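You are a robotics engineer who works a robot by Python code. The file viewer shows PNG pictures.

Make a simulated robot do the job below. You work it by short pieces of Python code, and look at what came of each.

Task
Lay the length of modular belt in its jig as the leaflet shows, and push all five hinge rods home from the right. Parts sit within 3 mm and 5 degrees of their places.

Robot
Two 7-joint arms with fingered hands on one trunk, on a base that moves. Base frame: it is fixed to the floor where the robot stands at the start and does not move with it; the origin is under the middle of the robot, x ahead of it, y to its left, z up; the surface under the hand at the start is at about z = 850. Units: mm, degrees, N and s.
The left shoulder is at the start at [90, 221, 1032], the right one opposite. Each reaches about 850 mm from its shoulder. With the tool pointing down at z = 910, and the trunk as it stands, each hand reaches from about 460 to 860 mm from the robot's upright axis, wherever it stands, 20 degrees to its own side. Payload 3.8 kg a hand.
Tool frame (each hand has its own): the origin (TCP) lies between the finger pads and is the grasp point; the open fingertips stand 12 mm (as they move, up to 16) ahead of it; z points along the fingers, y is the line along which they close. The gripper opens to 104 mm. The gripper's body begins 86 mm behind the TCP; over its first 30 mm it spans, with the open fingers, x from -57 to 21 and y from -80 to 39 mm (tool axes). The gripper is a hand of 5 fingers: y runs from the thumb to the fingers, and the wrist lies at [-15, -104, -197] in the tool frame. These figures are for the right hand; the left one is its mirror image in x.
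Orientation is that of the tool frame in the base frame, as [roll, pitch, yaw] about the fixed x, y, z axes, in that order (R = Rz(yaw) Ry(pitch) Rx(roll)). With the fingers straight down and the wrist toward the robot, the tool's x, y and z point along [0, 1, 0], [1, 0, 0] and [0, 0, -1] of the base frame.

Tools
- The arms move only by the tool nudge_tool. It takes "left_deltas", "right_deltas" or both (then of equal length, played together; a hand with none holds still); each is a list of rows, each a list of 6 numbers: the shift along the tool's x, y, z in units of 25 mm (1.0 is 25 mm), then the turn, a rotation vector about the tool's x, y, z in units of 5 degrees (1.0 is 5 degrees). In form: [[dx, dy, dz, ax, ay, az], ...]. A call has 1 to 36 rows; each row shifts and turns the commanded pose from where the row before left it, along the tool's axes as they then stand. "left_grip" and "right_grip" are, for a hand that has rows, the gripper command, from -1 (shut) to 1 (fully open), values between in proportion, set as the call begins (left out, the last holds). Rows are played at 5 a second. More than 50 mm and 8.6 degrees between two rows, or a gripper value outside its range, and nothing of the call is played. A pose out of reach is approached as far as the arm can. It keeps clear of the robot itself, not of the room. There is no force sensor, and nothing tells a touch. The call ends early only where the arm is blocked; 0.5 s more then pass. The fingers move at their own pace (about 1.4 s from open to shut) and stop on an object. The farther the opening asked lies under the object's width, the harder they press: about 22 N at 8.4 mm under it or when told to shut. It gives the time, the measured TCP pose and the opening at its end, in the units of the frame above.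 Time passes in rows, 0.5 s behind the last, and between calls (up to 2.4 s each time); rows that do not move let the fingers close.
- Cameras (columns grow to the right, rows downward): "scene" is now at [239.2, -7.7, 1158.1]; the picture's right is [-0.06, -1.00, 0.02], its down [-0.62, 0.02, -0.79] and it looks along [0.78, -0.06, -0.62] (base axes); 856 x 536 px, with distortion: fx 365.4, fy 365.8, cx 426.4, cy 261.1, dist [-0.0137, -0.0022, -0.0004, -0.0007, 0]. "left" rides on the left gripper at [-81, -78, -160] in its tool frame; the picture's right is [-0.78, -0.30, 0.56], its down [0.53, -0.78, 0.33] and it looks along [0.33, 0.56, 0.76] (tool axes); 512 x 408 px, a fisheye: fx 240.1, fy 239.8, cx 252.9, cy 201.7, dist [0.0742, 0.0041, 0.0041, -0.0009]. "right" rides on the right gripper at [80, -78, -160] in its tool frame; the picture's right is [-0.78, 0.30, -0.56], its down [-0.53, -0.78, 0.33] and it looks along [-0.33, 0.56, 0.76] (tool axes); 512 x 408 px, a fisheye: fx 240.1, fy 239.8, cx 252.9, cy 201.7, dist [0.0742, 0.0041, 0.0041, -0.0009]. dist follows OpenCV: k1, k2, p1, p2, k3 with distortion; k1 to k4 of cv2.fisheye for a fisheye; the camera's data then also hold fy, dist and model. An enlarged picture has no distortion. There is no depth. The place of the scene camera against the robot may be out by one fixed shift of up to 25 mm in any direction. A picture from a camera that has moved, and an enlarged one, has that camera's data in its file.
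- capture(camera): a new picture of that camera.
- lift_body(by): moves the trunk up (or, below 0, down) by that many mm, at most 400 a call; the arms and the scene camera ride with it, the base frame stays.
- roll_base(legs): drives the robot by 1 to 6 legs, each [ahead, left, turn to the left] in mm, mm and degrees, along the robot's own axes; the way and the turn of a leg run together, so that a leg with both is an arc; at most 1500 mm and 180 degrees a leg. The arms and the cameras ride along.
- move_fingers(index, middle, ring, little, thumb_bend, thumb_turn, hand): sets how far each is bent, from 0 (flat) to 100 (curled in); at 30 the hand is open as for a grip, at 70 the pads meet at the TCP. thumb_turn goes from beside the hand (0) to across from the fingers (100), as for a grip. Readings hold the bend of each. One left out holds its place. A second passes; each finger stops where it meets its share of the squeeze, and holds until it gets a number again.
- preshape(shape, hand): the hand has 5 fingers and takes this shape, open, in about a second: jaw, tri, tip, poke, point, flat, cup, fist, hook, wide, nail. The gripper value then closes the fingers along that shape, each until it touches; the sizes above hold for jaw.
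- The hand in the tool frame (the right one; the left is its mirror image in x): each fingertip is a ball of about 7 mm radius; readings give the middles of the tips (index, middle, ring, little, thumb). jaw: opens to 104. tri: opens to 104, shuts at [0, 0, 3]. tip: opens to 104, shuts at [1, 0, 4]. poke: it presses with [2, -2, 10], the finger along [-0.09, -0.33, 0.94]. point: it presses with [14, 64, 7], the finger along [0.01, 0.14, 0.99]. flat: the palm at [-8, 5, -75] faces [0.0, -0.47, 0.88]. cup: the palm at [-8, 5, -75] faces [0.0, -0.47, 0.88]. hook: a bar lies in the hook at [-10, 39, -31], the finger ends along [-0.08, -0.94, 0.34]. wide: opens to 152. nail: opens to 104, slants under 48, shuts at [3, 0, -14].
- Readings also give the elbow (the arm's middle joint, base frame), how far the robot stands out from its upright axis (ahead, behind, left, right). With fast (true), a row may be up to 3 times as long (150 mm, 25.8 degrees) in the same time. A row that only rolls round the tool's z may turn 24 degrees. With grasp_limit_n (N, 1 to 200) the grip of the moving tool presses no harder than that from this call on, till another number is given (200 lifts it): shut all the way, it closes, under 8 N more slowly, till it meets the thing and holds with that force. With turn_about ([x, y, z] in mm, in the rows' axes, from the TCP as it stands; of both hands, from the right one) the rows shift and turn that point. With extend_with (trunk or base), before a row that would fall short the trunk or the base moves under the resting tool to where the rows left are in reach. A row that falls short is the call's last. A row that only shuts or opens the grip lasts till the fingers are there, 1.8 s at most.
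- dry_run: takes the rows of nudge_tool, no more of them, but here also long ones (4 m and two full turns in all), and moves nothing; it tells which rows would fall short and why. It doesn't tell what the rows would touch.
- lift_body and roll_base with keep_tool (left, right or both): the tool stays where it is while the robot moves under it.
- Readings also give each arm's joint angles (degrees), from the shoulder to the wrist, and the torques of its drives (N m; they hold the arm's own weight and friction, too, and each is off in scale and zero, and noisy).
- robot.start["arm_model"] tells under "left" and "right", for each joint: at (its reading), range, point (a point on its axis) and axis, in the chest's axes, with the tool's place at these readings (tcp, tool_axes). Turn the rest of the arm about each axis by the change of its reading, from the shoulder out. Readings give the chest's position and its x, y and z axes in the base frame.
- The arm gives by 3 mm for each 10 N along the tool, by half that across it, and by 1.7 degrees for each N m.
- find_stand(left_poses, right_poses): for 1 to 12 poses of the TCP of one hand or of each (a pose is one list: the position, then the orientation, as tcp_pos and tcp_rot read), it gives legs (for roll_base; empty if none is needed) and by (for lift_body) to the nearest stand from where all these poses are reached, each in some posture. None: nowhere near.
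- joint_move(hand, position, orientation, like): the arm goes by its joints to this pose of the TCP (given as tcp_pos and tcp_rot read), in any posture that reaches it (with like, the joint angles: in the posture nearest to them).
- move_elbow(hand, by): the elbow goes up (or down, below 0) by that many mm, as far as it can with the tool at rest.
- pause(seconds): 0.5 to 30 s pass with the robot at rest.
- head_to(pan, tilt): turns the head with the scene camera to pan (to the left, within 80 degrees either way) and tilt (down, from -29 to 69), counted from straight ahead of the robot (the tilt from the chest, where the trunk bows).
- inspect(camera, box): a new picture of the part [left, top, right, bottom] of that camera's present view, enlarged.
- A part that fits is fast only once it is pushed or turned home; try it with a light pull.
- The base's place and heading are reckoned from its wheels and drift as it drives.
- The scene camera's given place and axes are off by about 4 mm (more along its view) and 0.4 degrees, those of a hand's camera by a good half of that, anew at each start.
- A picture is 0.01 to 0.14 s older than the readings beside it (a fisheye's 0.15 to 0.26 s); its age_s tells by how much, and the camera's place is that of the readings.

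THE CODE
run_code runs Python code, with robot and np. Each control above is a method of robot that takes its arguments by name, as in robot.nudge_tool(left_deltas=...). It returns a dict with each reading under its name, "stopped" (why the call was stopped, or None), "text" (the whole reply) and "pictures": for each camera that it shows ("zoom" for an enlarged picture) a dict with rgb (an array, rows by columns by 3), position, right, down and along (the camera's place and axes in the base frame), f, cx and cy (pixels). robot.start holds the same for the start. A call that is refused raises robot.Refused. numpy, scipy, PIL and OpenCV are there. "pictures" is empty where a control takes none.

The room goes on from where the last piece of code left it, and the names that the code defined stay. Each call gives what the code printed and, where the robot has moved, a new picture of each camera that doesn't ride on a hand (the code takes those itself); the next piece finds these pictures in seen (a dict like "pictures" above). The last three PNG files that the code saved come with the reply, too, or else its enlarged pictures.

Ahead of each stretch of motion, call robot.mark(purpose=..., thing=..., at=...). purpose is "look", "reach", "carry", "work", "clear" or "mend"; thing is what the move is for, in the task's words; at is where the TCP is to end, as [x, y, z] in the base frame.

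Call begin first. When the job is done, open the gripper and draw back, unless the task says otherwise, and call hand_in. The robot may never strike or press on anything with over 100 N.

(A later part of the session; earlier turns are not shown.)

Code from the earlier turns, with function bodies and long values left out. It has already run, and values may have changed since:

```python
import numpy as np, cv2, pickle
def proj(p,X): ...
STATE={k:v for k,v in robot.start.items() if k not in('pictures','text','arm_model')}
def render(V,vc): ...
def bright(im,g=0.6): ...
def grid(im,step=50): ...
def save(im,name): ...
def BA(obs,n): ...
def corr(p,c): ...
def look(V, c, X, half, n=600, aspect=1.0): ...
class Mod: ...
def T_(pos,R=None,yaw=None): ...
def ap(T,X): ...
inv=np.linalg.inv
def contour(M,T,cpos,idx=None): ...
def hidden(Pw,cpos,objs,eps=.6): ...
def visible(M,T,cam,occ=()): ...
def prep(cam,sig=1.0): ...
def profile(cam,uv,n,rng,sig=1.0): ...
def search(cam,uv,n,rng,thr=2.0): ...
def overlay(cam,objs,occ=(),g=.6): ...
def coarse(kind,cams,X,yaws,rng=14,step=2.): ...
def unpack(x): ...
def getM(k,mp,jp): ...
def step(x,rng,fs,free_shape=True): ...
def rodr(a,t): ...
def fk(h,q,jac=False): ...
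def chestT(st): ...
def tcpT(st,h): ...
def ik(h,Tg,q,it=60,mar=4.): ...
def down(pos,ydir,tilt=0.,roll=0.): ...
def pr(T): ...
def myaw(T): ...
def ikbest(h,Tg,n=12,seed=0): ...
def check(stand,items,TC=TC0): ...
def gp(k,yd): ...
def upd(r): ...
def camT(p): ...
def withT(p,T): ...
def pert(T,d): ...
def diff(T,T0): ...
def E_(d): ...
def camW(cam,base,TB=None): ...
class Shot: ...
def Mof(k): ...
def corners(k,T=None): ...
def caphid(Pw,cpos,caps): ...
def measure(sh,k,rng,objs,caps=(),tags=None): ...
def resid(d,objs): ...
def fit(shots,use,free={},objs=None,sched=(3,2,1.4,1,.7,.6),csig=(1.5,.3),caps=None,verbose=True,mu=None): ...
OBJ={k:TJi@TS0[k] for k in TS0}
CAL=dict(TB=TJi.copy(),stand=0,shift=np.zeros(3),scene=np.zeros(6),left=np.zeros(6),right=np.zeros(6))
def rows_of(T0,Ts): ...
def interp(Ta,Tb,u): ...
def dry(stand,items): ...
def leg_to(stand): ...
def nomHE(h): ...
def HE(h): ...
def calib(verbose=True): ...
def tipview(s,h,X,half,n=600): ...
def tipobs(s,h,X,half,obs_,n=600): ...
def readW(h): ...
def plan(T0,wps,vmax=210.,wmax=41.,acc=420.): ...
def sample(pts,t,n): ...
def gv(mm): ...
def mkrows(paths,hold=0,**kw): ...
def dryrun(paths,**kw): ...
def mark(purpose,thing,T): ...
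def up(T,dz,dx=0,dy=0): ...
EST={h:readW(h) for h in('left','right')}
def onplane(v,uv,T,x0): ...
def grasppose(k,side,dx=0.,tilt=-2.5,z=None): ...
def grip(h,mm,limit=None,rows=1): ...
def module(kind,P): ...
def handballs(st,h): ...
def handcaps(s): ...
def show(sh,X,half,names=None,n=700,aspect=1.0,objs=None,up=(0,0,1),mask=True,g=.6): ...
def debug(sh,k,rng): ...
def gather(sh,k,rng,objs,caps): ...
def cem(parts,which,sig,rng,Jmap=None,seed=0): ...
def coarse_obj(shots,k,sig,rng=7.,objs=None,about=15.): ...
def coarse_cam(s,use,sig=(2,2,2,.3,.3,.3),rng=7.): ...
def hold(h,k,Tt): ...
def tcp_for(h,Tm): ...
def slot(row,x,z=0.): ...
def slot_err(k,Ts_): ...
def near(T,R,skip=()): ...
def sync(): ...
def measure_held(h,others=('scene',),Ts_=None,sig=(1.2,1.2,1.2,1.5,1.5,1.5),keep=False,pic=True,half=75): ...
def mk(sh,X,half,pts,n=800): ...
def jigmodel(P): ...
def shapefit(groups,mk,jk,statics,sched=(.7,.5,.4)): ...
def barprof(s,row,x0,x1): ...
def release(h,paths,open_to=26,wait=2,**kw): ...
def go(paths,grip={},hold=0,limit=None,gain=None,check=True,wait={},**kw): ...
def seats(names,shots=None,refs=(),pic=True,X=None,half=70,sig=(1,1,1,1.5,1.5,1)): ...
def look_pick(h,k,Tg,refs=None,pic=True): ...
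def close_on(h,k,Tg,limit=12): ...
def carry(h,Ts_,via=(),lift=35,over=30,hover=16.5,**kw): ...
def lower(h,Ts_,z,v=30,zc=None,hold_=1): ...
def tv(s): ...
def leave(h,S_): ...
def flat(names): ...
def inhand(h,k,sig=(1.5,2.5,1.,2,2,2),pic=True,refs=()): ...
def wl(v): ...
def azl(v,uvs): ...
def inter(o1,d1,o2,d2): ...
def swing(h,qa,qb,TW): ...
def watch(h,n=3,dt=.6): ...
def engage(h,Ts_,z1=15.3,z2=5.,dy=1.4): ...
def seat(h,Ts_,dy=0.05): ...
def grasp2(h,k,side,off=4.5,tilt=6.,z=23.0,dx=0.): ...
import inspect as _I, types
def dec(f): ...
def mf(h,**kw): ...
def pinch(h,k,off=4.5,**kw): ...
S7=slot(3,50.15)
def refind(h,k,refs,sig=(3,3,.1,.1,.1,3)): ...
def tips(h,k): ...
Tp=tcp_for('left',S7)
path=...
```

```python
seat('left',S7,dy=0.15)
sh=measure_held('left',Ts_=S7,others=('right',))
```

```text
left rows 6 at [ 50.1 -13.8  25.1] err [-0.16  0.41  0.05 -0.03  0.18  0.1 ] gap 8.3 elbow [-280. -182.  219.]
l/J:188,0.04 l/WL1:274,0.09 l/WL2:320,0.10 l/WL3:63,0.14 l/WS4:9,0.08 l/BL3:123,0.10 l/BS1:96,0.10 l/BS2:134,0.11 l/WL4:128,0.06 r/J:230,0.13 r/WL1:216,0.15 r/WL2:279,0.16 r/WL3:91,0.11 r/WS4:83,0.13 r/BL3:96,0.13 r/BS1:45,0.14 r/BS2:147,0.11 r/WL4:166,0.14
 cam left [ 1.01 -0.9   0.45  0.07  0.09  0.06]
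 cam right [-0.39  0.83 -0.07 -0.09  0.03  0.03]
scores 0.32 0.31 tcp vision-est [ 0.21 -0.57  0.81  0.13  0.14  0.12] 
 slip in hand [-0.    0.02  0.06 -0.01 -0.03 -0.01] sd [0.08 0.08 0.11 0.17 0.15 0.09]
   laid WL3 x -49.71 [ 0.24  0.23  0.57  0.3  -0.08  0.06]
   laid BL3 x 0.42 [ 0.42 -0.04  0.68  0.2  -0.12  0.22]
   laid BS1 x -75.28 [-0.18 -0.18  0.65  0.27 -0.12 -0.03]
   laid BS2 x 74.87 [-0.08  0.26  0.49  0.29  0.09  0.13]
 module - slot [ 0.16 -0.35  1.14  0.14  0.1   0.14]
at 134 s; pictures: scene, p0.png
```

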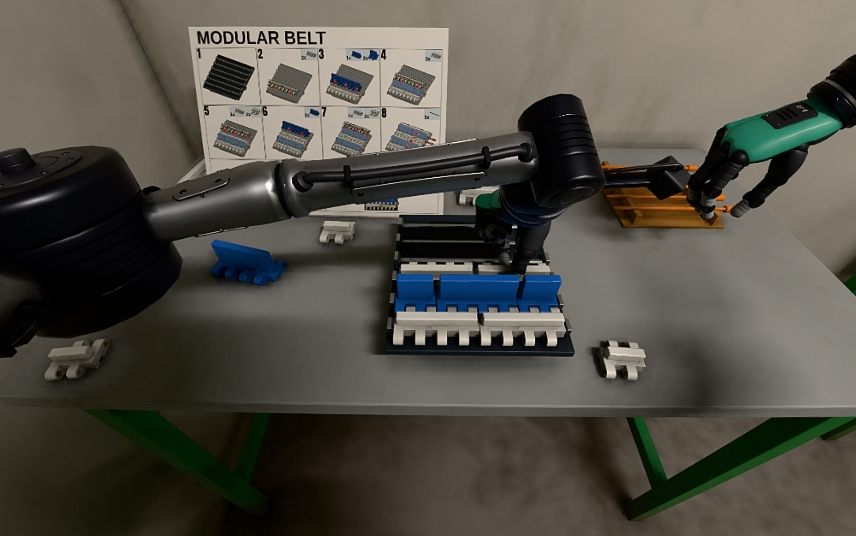

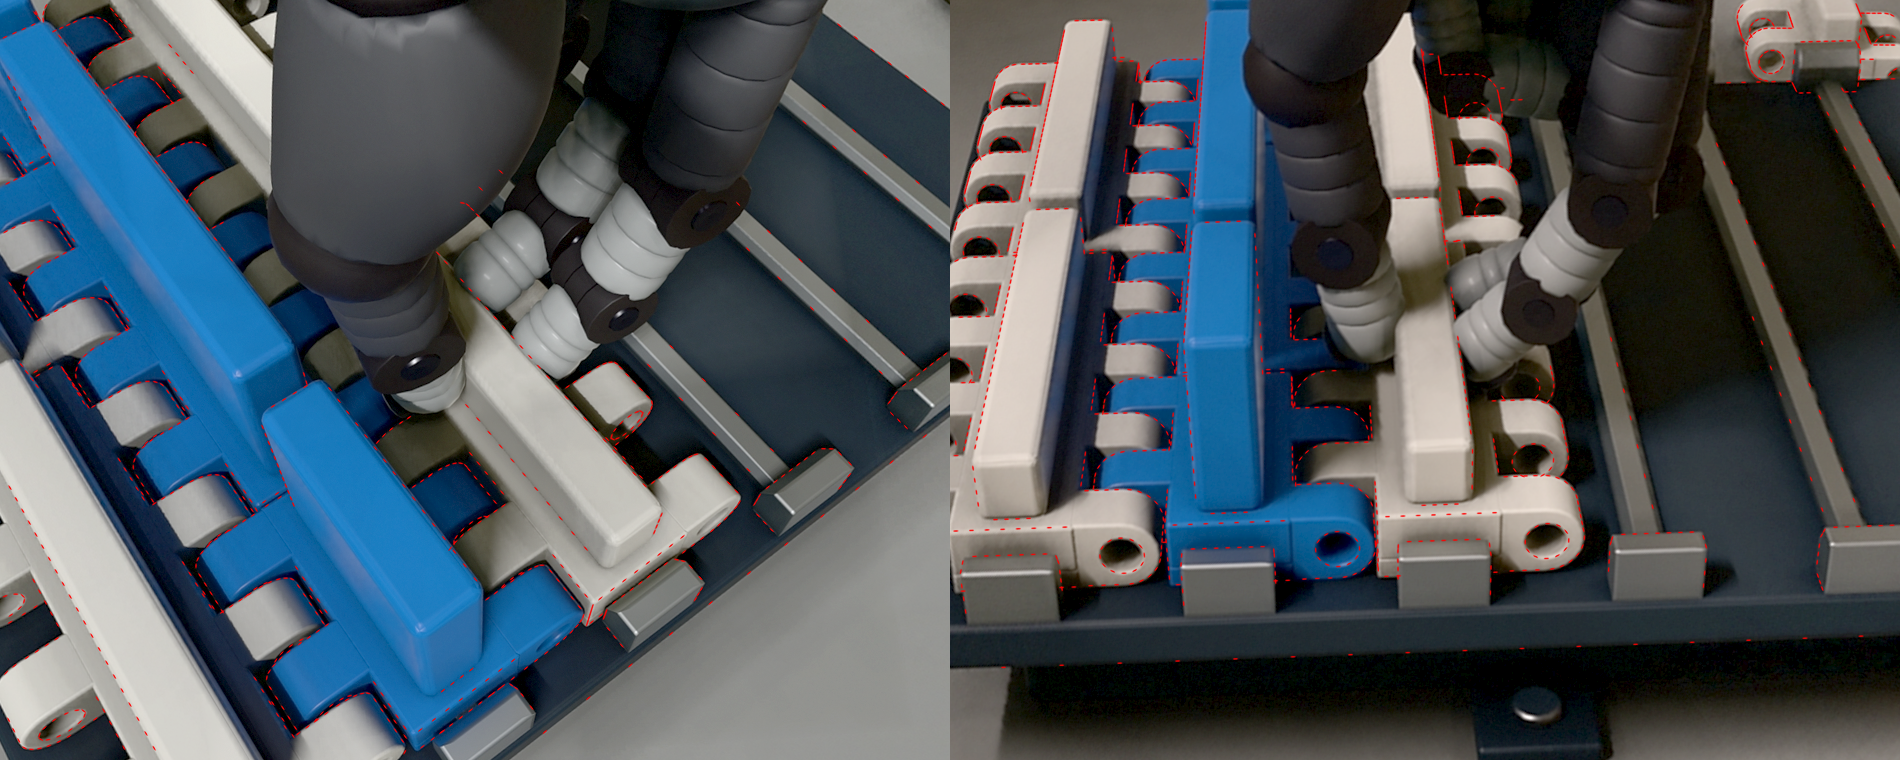

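```python
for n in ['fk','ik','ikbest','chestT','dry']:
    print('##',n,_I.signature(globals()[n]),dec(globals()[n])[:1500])
am=robot.start['arm_model']['left']; print(am)
```

```text
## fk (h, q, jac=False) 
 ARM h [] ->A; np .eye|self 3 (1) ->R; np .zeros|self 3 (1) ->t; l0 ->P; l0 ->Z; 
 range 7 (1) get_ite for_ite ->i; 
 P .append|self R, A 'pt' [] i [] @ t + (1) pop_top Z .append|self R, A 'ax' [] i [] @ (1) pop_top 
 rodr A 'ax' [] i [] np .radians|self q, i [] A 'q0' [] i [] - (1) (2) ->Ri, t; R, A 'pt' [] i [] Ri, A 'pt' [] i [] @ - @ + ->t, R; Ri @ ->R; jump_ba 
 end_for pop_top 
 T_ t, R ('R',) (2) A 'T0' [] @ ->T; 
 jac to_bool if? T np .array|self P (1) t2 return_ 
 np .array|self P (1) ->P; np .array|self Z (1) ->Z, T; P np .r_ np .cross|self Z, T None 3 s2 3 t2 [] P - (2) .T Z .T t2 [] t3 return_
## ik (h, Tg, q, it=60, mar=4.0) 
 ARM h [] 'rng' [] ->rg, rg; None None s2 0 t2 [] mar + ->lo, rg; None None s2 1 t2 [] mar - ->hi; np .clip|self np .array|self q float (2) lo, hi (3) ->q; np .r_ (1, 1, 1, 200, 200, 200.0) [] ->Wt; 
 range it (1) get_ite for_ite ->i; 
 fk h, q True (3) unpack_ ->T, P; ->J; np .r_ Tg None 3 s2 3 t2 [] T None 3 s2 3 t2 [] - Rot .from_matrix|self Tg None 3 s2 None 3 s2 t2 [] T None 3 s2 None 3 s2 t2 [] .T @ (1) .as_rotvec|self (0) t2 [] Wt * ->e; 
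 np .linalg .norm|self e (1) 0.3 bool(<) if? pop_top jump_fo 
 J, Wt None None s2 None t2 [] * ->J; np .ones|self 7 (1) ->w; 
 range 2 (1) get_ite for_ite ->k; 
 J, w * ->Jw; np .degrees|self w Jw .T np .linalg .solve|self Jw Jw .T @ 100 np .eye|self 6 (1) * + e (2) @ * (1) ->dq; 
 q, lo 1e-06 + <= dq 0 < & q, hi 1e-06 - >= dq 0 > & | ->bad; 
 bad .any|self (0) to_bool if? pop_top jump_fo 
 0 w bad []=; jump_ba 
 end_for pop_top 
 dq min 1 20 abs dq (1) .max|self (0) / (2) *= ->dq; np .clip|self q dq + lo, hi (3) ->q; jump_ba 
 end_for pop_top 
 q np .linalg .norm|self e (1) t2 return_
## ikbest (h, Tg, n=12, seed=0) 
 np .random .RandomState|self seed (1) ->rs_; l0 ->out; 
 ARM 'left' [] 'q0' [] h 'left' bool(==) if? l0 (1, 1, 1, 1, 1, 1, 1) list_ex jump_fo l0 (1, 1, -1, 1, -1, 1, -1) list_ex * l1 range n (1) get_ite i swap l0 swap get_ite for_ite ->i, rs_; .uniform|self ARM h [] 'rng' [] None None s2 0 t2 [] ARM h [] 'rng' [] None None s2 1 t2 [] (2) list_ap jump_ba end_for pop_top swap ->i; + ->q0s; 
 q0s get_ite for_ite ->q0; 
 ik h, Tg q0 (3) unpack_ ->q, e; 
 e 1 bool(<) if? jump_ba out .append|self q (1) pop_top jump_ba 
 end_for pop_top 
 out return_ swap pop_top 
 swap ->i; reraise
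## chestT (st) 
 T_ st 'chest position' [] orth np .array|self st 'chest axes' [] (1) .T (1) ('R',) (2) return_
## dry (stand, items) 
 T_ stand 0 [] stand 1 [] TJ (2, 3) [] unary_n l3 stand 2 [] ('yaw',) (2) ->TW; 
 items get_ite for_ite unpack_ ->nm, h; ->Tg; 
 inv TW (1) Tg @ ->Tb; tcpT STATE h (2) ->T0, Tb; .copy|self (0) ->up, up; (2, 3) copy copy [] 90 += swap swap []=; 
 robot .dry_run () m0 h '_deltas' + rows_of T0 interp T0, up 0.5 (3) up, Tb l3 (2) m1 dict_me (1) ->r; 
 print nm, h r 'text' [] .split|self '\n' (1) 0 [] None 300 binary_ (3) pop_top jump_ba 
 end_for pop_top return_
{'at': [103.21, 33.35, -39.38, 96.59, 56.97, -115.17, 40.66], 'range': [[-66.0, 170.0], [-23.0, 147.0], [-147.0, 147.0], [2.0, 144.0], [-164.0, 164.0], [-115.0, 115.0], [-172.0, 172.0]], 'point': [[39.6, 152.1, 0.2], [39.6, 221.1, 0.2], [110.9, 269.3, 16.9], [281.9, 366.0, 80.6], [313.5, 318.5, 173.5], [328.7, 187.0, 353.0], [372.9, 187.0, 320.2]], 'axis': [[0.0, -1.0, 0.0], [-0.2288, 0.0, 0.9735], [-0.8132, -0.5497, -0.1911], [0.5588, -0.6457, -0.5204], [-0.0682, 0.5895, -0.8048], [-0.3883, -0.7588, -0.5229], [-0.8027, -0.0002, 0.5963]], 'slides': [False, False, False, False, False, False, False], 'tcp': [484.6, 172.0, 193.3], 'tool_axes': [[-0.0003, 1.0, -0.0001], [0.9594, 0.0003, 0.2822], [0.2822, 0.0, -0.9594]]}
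at 134 s; pictures: none, as the robot has not moved
```

```python
def simarm(h,wps,q=None,TW=None,T0=None,n=10,pr_=True):
    TW=CAL['TB']@chestT(STATE) if TW is None else TW; q=np.array(STATE[h+'_joint angles']) if q is None else q
    T0=EST[h] if T0 is None else T0; out=[]
    for w in wps:
        T1=w[0] if isinstance(w,tuple) else w
        for u in np.linspace(0,1,n+1)[1:]:
            q,e=ik(h,inv(TW)@interp(T0,T1,u),q); P=ap(TW,fk(h,q)[1]); out.append((q,e,P))
        if pr_: print(np.round(T1[:3,3]),'q',np.round(q),'e %.1f'%e,'elbow',np.round(P[3]),'wrist',np.round(P[5]))
        T0=T1
    return out
G6=grasp2('left','WS1',90,z=23.4)
pathA=[(up(EST['left'],5,dy=2.),40,2),(up(EST['left'],45,dy=3.),120,14),(down([-140,10,90],90,6),None,60),(down([-420,-40,60],95,6),None,60),(up(G6,60,dx=10,dy=10),None,30),(up(G6,24),90)]
o=simarm('left',pathA+[G6])
q=o[-1][0]; TW=CAL['TB']@chestT(STATE)
# self-motion at the grasp
for sgn in (1,-1):
    qq=q.copy()
    for i in range(60):
        T,P,J=fk('left',qq,True); nv=np.linalg.svd(J)[2][-1]; 
        if i==0: nv0=nv*sgn
        nv=nv*np.sign(nv@nv0); nv0=nv
        qq,e=ik('left',inv(TW)@G6,qq+nv*4)
        if i%6==5: print(sgn,np.round(qq),'%.1f'%e,np.round(ap(TW,fk('left',qq)[1][3])))
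```

```text
[ 50. -12.  31.] q [ 89.   8. -85.  89.  50. -88.  78.] e 0.0 elbow [-281. -181.  220.] wrist [ 37. -97. 237.]
[ 50. -11.  71.] q [ 92.   7. -82.  89.  53. -92.  77.] e 0.0 elbow [-279. -179.  238.] wrist [ 37. -97. 277.]
[-140.   10.   90.] q [ 91.  40. -76. 107.  60. -87.  64.] e 0.0 elbow [-438. -232.  239.] wrist [-155.  -73.  297.]
[-420.  -40.   60.] q [ 83.  86. -73. 116.  72. -66.  37.] e 0.0 elbow [-560. -426.  257.] wrist [-428. -124.  267.]
[-485.  -99.   39.] q [ 80. 102. -77. 120.  76. -57.  31.] e 0.1 elbow [-562. -503.  277.] wrist [-489. -184.  246.]
[-495. -109.    3.] q [ 77. 104. -81. 120.  73. -50.  31.] e 0.0 elbow [-561. -510.  279.] wrist [-500. -193.  210.]
[-495. -109.  -21.] q [ 76. 103. -84. 119.  70. -47.  33.] e 0.0 elbow [-562. -504.  276.] wrist [-500. -193.  186.]
1 [ 58. 104. -69. 119.  71. -43.  34.] 0.0 [-561. -498.  296.]
1 [ 40. 106. -54. 119.  73. -39.  37.] 0.0 [-558. -489.  319.]
1 [ 22. 111. -41. 119.  75. -32.  40.] 0.0 [-549. -473.  352.]
1 [  6. 121. -32. 119.  78. -22.  45.] 0.0 [-529. -444.  397.]
1 [ -6. 133. -29. 119.  77.  -9.  55.] 0.0 [-493. -404.  439.]
1 [-10. 139. -29. 119.  65.  -4.  73.] 0.1 [-474. -384.  453.]
1 [-11. 140. -30. 119.  48.  -2.  90.] 0.2 [-468. -379.  456.]
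1 [-12. 141. -30. 119.  32.  -2. 107.] 0.1 [-466. -376.  458.]
1 [-12. 142. -30. 119.  15.  -1. 124.] 0.2 [-464. -374.  459.]
1 [-12. 142. -30. 119.  -2.  -1. 142.] 0.2 [-462. -373.  460.]
-1 [ 93. 103. -99. 119.  69. -50.  31.] 0.0 [-562. -509.  258.]
-1 [ 111.  104. -115.  119.   67.  -54.   29.] 0.0 [-560. -513.  238.]
-1 [ 129.  107. -129.  119.   65.  -58.   27.] 0.0 [-556. -517.  211.]
-1 [ 147.  113. -142.  119.   61.  -65.   23.] 0.0 [-546. -519.  171.]
-1 [ 149.  114. -143.  119.   60.  -66.   22.] 0.0 [-544. -519.  164.]
-1 [ 149.  114. -143.  119.   60.  -66.   22.] 0.0 [-544. -519.  164.]
-1 [ 149.  114. -143.  119.   60.  -66.   22.] 0.0 [-544. -519.  164.]
-1 [ 149.  114. -143.  119.   60.  -66.   22.] 0.0 [-544. -519.  164.]
-1 [ 149.  114. -143.  119.   60.  -66.   22.] 0.0 [-544. -519.  164.]
-1 [ 149.  114. -143.  119.   60.  -66.   22.] 0.0 [-544. -519.  164.]
at 134 s; pictures: none, as the robot has not moved
```

```python
G6=grasp2('left','WS2',90,z=23.4)
mark('clear','white long module of row 3',up(EST['left'],45))
mf('left',index=66,middle=66,thumb_bend=61)
leave('left',S7)
mark('reach','white short module for row 4',G6)
pathA=[(up(EST['left'],5,dy=2.),40,2),(up(EST['left'],42,dy=4.),120,16),(down([-100,70,70],88,6),None,60),(up(G6,55,dx=8,dy=-10),None,25),(up(G6,24),90)]
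go({'left':pathA},hold=1,limit=16)
mf('left',index=72,middle=72,thumb_bend=48)
s=look_pick('left','WS2',up(G6,24))
```

```text
t 135.4 gap 16.2 [67.0, 66.0, 95.0, 96.0, 64.0, 100.0] [[-7.2, 12.3, 3.9], [11.5, 10.8, 3.5], [0.8, -18.3, 3.0]]
left rows 13 at [-211.3  136.2    3. ] err [ 0.46  0.8  -2.51 -0.43 -0.37 -0.38] gap 18.0 elbow [-414. -223.  210.]
t 139.0 gap 23.6 [72.0, 72.0, 95.0, 96.0, 58.0, 100.0] [[-5.6, 2.4, 2.2], [10.8, 3.3, 0.9], [3.8, -36.0, 3.5]]
l/WS2:172,0.09 l/BL1:267,0.10
 cam left [-0.07  0.57 -0.43 -0.24 -0.06  0.  ]
 score 0.29 tcp vision-est [-0.14  1.19 -0.58 -0.2  -0.15 -0.04] tcp-grasp [ 0.09  1.6  -1.83 -0.42 -0.34 -0.24]
at 139 s; pictures: scene, g3.png
```

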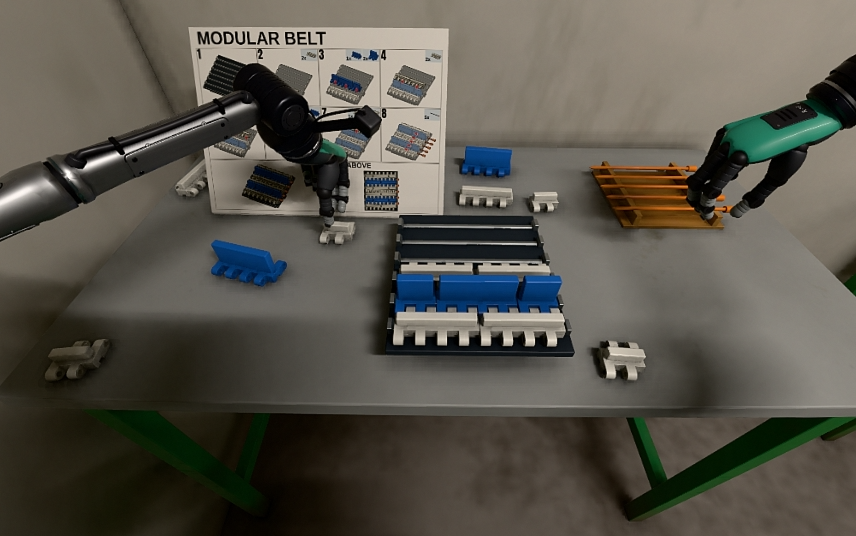

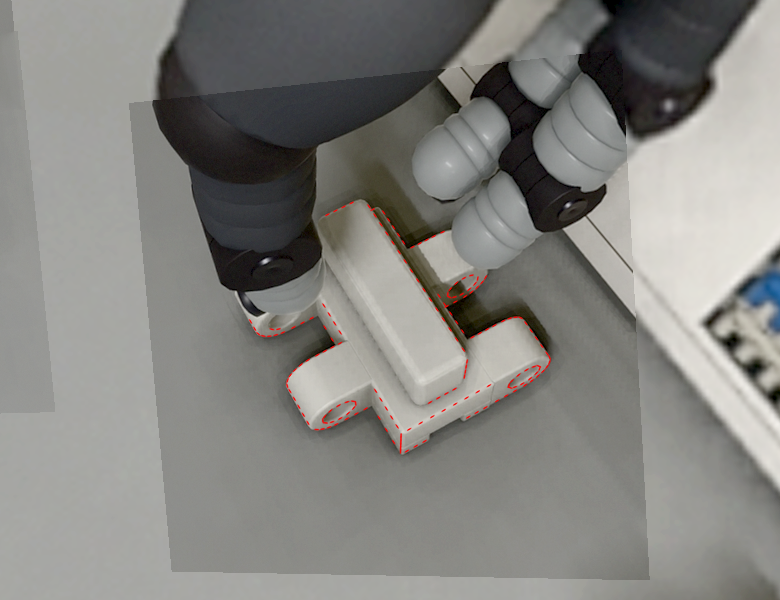

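```python
def take(h,k,G,off=5.):
    go({h:[(G,55)]},hold=2,limit=16)
    look_pick(h,k,G,pic=False); tips(h,k); y0=np.array(STATE[h+'_fingertips'])[:2,1].mean()
    pinch(h,k,off=off); tips(h,k); dy=np.array(STATE[h+'_fingertips'])[:2,1].mean()-y0; print('fingers pushed back %.1f'%dy, pr(OBJ[k])); return dy
take('left','WS2',G6,off=6.5)
```

```text
left rows 5 at [-211.3  136.2  -21. ] err [ 0.47 -1.26 -0.21  0.31  0.18  0.22] gap 23.8 elbow [-415. -219.  204.]
l/WS2:136,0.10 l/BL1:231,0.11
 cam left [ 0.23  1.66 -0.05 -0.2  -0.04  0.08]
 score 0.30 tcp vision-est [ 0.23 -0.23 -0.47  0.09  0.2   0.29] tcp-grasp [ 0.23 -0.23 -0.47  0.09  0.2   0.29]
tips in module frame [[8.0, 14.8, 20.9], [-8.4, 15.7, 22.2], [-1.2, -23.6, 23.6]]
t 141.5 gap 8.2 [71.0, 71.0, 95.0, 96.0, 70.0, 100.0] [[-5.9, 6.2, 2.3], [10.2, 5.3, 2.1], [0.3, -14.8, 4.5]]
l/WS2:133,0.08
 cam left [-0.  0. -0.  0.  0. -0.]
 score 0.21 moved [ 1.31  1.   -1.33  0.04 -0.39  2.8 ] in hand [ 1.18 -2.4  25.08] [71.0, 71.0, 95.0, 96.0, 70.0, 100.0]
tips in module frame [[7.8, 10.6, 21.7], [-8.3, 10.4, 22.1], [0.7, -10.2, 21.8]]
fingers pushed back 2.9 [-212.7, 131.1, -46.1, 0.1, -0.4, -1.2]
at 142 s; pictures: scene, h5.png
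```

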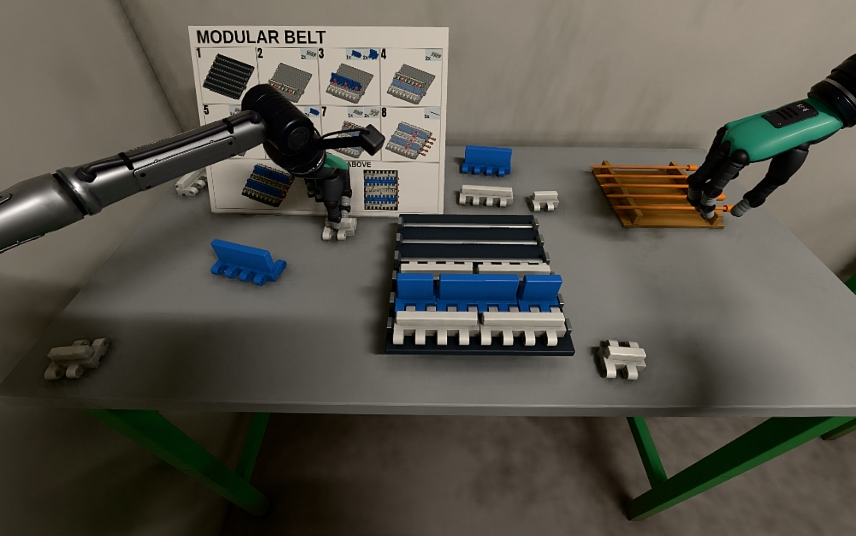

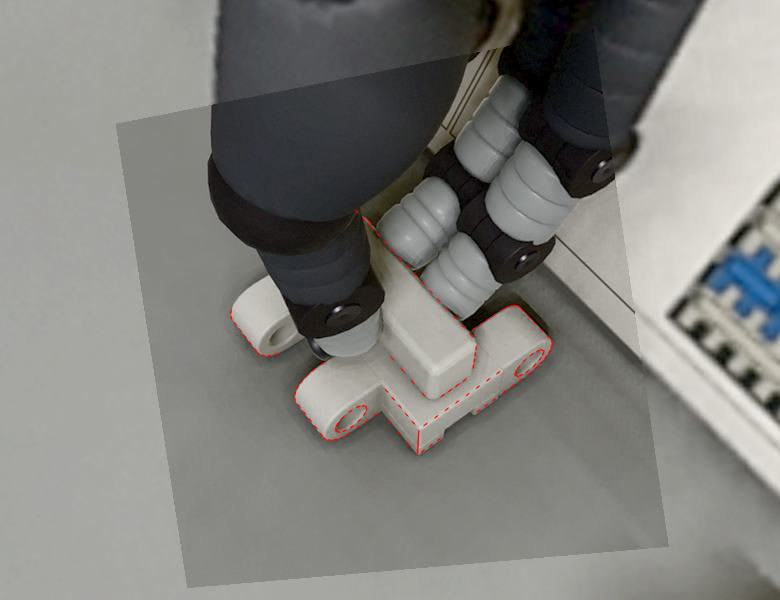

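```python
def tohover(h,S_,via,name):
    Tp=tcp_for(h,S_); mark('carry',name,Tp)
    path=[(up(EST[h],6),30,2)]+via+[(up(Tp,34,dy=6),None,9),(up(Tp,23,dy=2.5),90,3),(up(Tp,18,dy=2.5),40)]
    go({h:path},hold=2); print(STATE[h+'_fingertips'])
    assert STATE[h+'_finger_gap']>4,'lost it'
S8=slot(4,-75.0)
Tp=tcp_for('left',S8)
tohover('left',S8,[(up(EST['left'],72,dx=10,dy=-15),130,35),(up(Tp,42,dx=-35,dy=30),150,25)],'white short module to row 4')
sh=measure_held('left',Ts_=S8,others=('right',))
```

```text
left rows 13 at [-73.3  26.4  42.7] err [ 0.14 -1.2   0.54  0.1  -0.19 -0.36] gap 8.2 elbow [-385. -206.  226.]
[[-6.3, 7.2, 3.4], [10.2, 5.3, 2.1], [25.0, -6.9, -54.6], [36.9, -9.0, -62.4], [0.1, -14.9, 3.7]]
l/J:269,0.06 l/WL1:294,0.11 l/WL3:244,0.12 l/WL4:275,0.09 l/BL3:266,0.15 l/BS1:142,0.12 l/BS2:123,0.12 l/WS2:137,0.11 r/J:259,0.13 r/WL1:217,0.14 r/WL3:207,0.11 r/WL4:261,0.09 r/BL3:172,0.15 r/BS1:95,0.13 r/BS2:155,0.13 r/WS2:134,0.14
 cam left [-1.05 -0.07 -0.36  0.07 -0.07 -0.1 ]
 cam right [-0.74  1.25  0.07 -0.14  0.04  0.06]
scores 0.20 0.27 tcp vision-est [-0.38 -0.08 -0.36  0.11 -0.16 -0.14] 
 slip in hand [-1.18  0.06  0.17  1.19 -0.86 -1.75] sd [0.1  0.08 0.12 0.23 0.28 0.14]
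   laid WL3 x -49.75 [ 0.2   0.29  0.6   0.07 -0.06  0.1 ]
   laid WL4 x 50.35 [0.2  0.32 0.55 0.01 0.02 0.05]
 module - slot [ 0.95  1.88 17.7  -1.05 -0.87  1.52]
at 144 s; pictures: scene, p6.png
```

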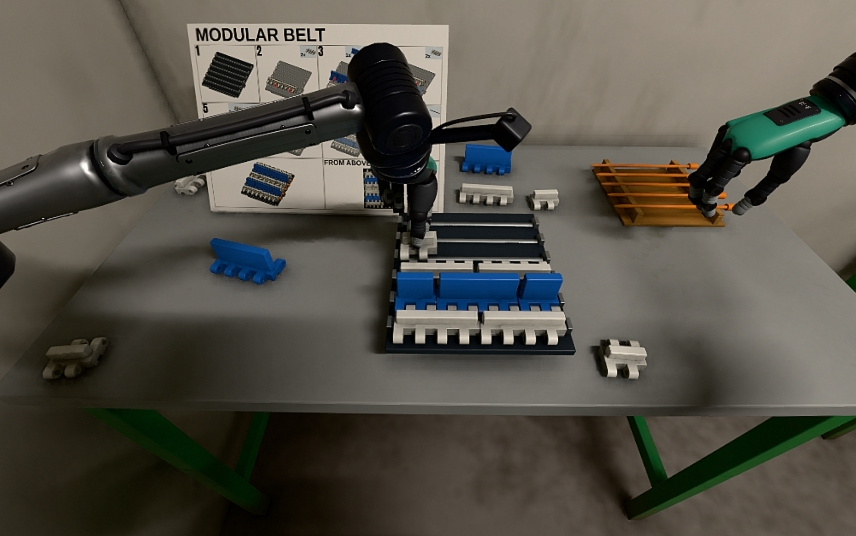

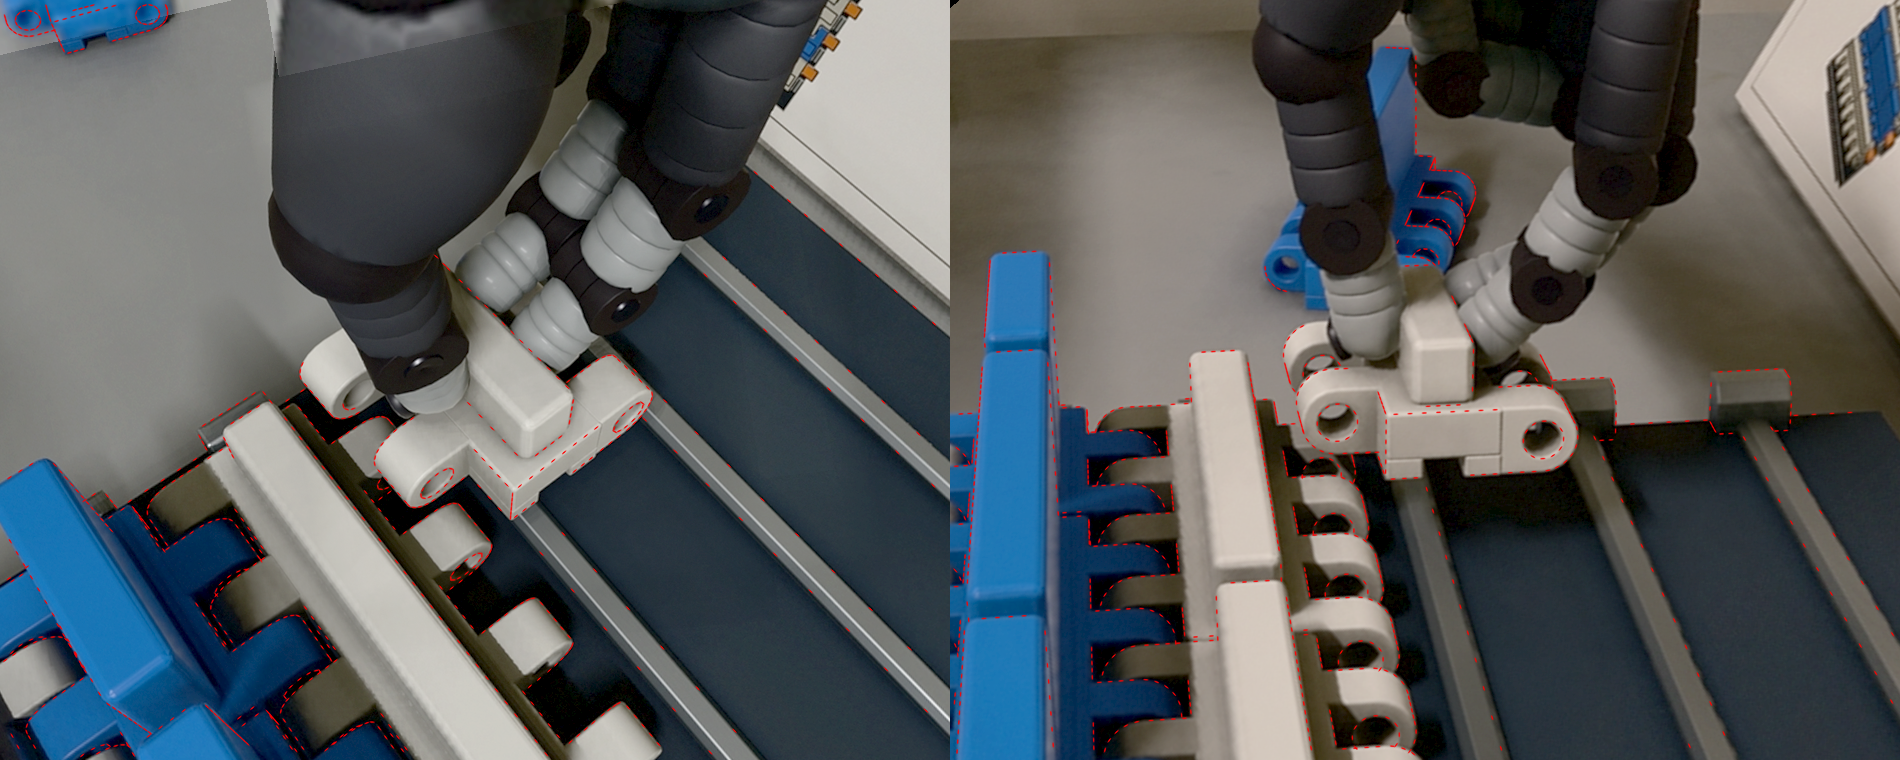

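```python
engage('left',S8,dy=1.5)
sh=measure_held('left',Ts_=S8,others=('right',))
```

```text
left rows 9 at [-74.1  24.8  30. ] err [-0.14  0.31  0.15  0.17  0.32  0.26] gap 8.2 elbow [-387. -204.  220.]
l/J:261,0.04 l/WL1:313,0.11 l/WL3:234,0.10 l/WL4:285,0.08 l/BL3:257,0.13 l/BS1:138,0.10 l/BS2:98,0.10 l/WS2:118,0.17 r/J:253,0.14 r/WL1:215,0.15 r/WL3:198,0.09 r/WL4:260,0.08 r/BL3:172,0.12 r/BS1:94,0.13 r/BS2:155,0.15 r/WS2:116,0.17
 cam left [ 1.22  0.22 -0.58  0.12  0.22  0.21]
 cam right [-0.57  1.    0.08 -0.14  0.03  0.02]
scores 0.24 0.23 tcp vision-est [-0.03  0.56  0.18  0.18  0.36  0.33] 
 slip in hand [ 0.21  0.29 -0.6  -0.4   1.68  0.48] sd [0.12 0.09 0.14 0.25 0.35 0.16]
   laid WL3 x -49.81 [ 0.14  0.28  0.59  0.07 -0.09  0.1 ]
   laid WL4 x 50.29 [0.14 0.35 0.57 0.13 0.05 0.06]
 module - slot [-0.33  2.38  5.76  0.68  1.95 -0.3 ]
at 146 s; pictures: scene, p0.png
```

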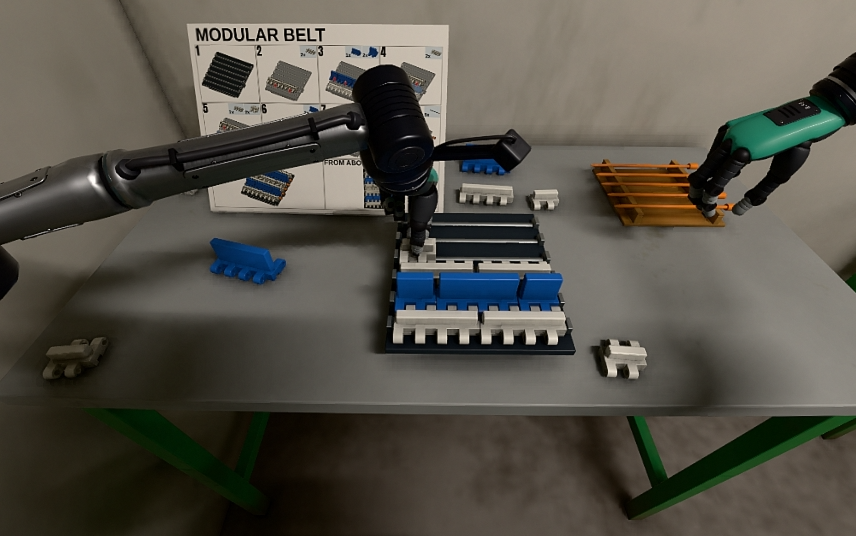

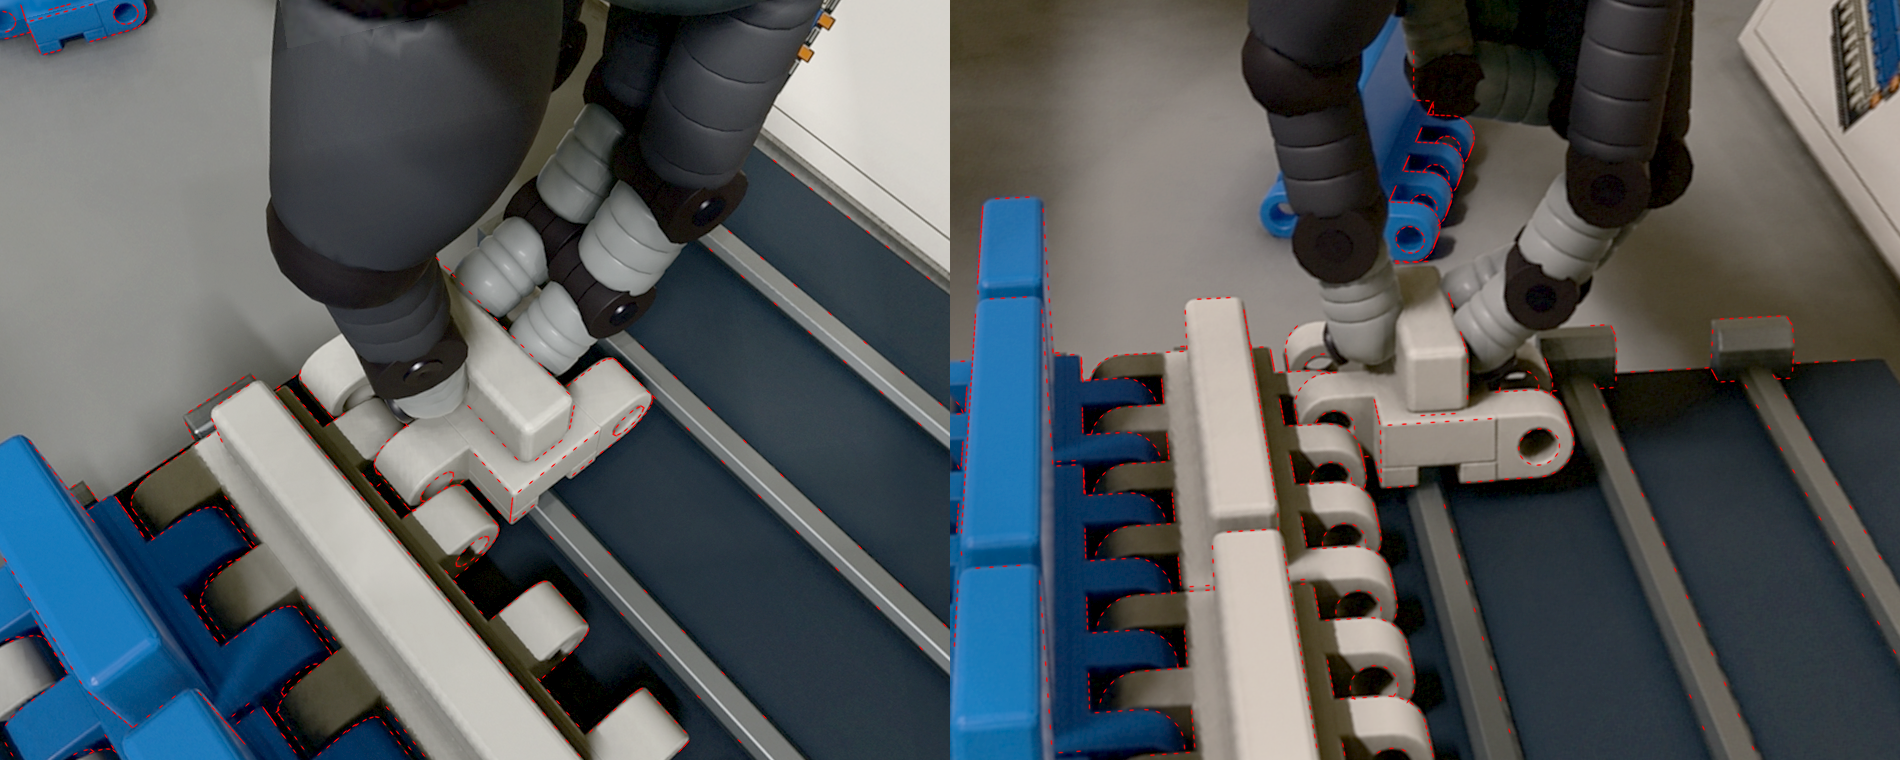

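```python
sh=measure_held('left',Ts_=S8,others=('right','scene'),half=42)
```

```text
l/J:261,0.07 l/WL1:311,0.12 l/WL3:233,0.10 l/WL4:285,0.09 l/BL3:252,0.12 l/BS1:138,0.11 l/BS2:95,0.10 l/BL1:41,0.13 l/WS3:179,0.26 l/WS2:109,0.15 r/J:253,0.15 r/WL1:215,0.14 r/WL3:198,0.10 r/WL4:261,0.08 r/BL3:172,0.11 r/BS1:95,0.13 r/BS2:154,0.14 r/BL1:123,0.29 r/WS4:84,0.13 r/WS2:119,0.17 s/J:318,0.03 s/WL1:267,0.09 s/WL3:98,0.13 s/WL4:99,0.13 s/BL3:157,0.08 s/BS1:112,0.10 s/BS2:102,0.10 s/BL1:308,0.08 s/WS3:153,0.10 s/WS4:206,0.08 s/WS2:87,0.16
 cam left [ 0.43 -0.12 -0.28  0.    0.03 -0.  ]
 cam right [-0.49  0.67  0.29 -0.08 -0.01  0.02]
 cam scene [ 0.04  0.51 -0.2  -0.    0.02  0.  ]
scores 0.25 0.25 tcp vision-est [-0.   -0.02 -0.   -0.01  0.02 -0.01] 
 slip in hand [-0.18 -0.15  0.49  0.08 -1.4  -0.49] sd [0.08 0.08 0.1  0.22 0.27 0.14]
   laid WL3 x -49.92 [ 0.03  0.28  0.38  0.07 -0.08  0.08]
   laid WL4 x 50.28 [0.13 0.31 0.45 0.14 0.04 0.04]
 module - slot [-0.19  2.15  5.28  0.51  0.63  0.3 ]
at 146 s; pictures: none, as the robot has not moved
```

```python
seat('left',S8,dy=0.2)
sh=measure_held('left',Ts_=S8,others=('right','scene'),half=42)
```

```text
left rows 8 at [-74.2  23.6  25.2] err [-0.76 -0.1   1.48 -0.03  0.11 -0.24] gap 8.2 elbow [-389. -205.  218.]
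l/J:266,0.06 l/WL1:315,0.14 l/WL2:220,0.10 l/WL3:233,0.09 l/WL4:282,0.09 l/BL3:233,0.11 l/BS1:132,0.10 l/BS2:104,0.10 l/BL1:58,0.13 l/WS3:179,0.23 l/WS2:97,0.16 r/J:253,0.14 r/WL1:215,0.14 r/WL2:284,0.16 r/WL3:196,0.11 r/WL4:256,0.09 r/BL3:172,0.12 r/BS1:95,0.12 r/BS2:155,0.16 r/BL1:116,0.28 r/WS4:83,0.12 r/WS2:101,0.15 s/J:310,0.03 s/WL1:268,0.09 s/WL2:283,0.06 s/WL3:97,0.12 s/WL4:98,0.12 s/BL3:158,0.08 s/BS1:112,0.09 s/BS2:103,0.09 s/BL1:308,0.08 s/WS3:151,0.09 s/WS4:205,0.08 s/WS2:72,0.13
 cam left [ 0.21  0.14  1.12 -0.04  0.08 -0.1 ]
 cam right [-0.48  0.43  0.43 -0.05 -0.02  0.01]
 cam scene [ 0.09  0.45 -0.14  0.01  0.02  0.  ]
scores 0.25 0.24 tcp vision-est [-0.4  -0.48  1.49 -0.03  0.12 -0.17] 
 slip in hand [-0.21 -0.1   0.03 -0.07 -0.53 -0.42] sd [0.08 0.1  0.1  0.24 0.27 0.16]
   laid WL3 x -49.92 [ 0.03  0.26  0.36  0.06 -0.08  0.09]
   laid WL4 x 50.27 [0.12 0.31 0.43 0.15 0.06 0.05]
 module - slot [-0.26 -0.41  1.87  0.   -0.37  0.29]
at 148 s; pictures: scene
```

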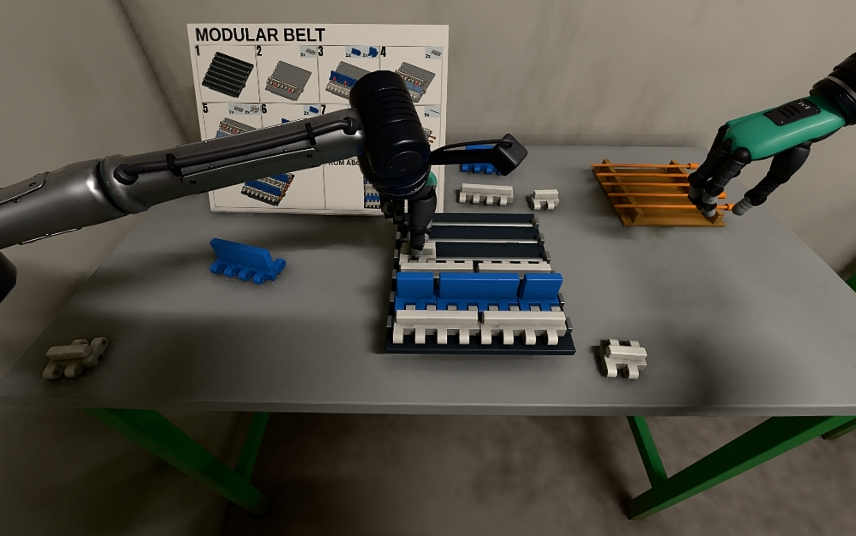

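```python
_save0=save; _cnt=[0]
def save(im,name):
    _cnt[0]+=1; return _save0(im,'%s_%d.png'%(name[:-4],_cnt[0]))
def finish(h,S_,dy=0.2,z=0.3):
    go({h:[(up(tcp_for(h,S_),z,dy=dy),8)]},hold=1)
finish('left',S8)
sh=measure_held('left',Ts_=S8,others=('right','scene'),half=42)
```

```text
left rows 5 at [-74.2  23.7  25.1] err [-0.31 -0.12  0.37  0.01 -0.38  0.22] gap 8.2 elbow [-391. -206.  217.]
l/J:262,0.06 l/WL1:314,0.14 l/WL2:211,0.09 l/WL3:236,0.09 l/WL4:277,0.08 l/BL3:238,0.11 l/BS1:143,0.10 l/BS2:102,0.10 l/BL1:58,0.14 l/WS3:177,0.23 l/WS2:96,0.18 r/J:251,0.13 r/WL1:215,0.16 r/WL2:283,0.16 r/WL3:197,0.12 r/WL4:258,0.09 r/BL3:173,0.13 r/BS1:94,0.13 r/BS2:155,0.16 r/BL1:106,0.28 r/WS4:84,0.12 r/WS2:100,0.16 s/J:314,0.03 s/WL1:266,0.09 s/WL2:283,0.06 s/WL3:97,0.11 s/WL4:99,0.11 s/BL3:156,0.08 s/BS1:112,0.09 s/BS2:103,0.08 s/BL1:307,0.08 s/WS3:154,0.10 s/WS4:204,0.08 s/WS2:72,0.19
 cam left [-0.29  0.16 -0.   -0.01 -0.19  0.16]
 cam right [-0.47  0.97  0.03 -0.09  0.    0.03]
 cam scene [ 0.05  0.58 -0.24  0.    0.02  0.  ]
scores 0.25 0.24 tcp vision-est [-0.27 -0.53 -0.01  0.04 -0.37  0.3 ] 
 slip in hand [ 0.29  0.32  0.01 -0.35  0.5   0.16] sd [0.08 0.09 0.09 0.24 0.27 0.16]
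   laid WL3 x -49.93 [ 0.02  0.26  0.31  0.04 -0.06  0.13]
   laid WL4 x 50.29 [0.14 0.32 0.38 0.1  0.01 0.03]
 module - slot [-0.36  0.02  0.25  0.43  0.09  0.09]
at 149 s; pictures: scene
```

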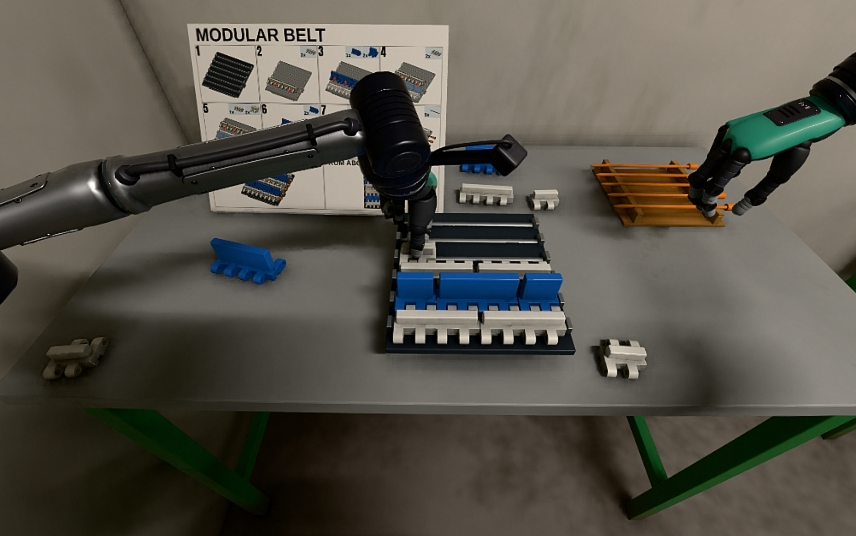

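```python
s=Shot('right'); print(s.T[:3,3])
v=s.view([-49,-330,-230],380,900); im=bright(v['rgb'],.5).copy()
for y_,c in((-170,(255,255,0)),(-250,(255,0,0)),(-300,(0,255,0)),(-350,(0,200,255)),(-400,(255,0,255))):
    for x_ in(-49,):
        for z_ in np.arange(-900,200,25):
            p=proj(v,[[x_,y_,z_]])[0]; cv2.circle(im,tuple(np.round(p).astype(int)),4 if z_==-50 else 2,c,-1)
save(im,'body.png')
r=robot.capture(camera='left'); a=r['pictures']['left']['rgb']; save(cv2.resize(bright(a),None,fx=2,fy=2,interpolation=cv2.INTER_CUBIC),'lf.png')
```

```text
[400.73 -40.17 237.08]
at 149 s; pictures: body_2.png, lf_3.png
```

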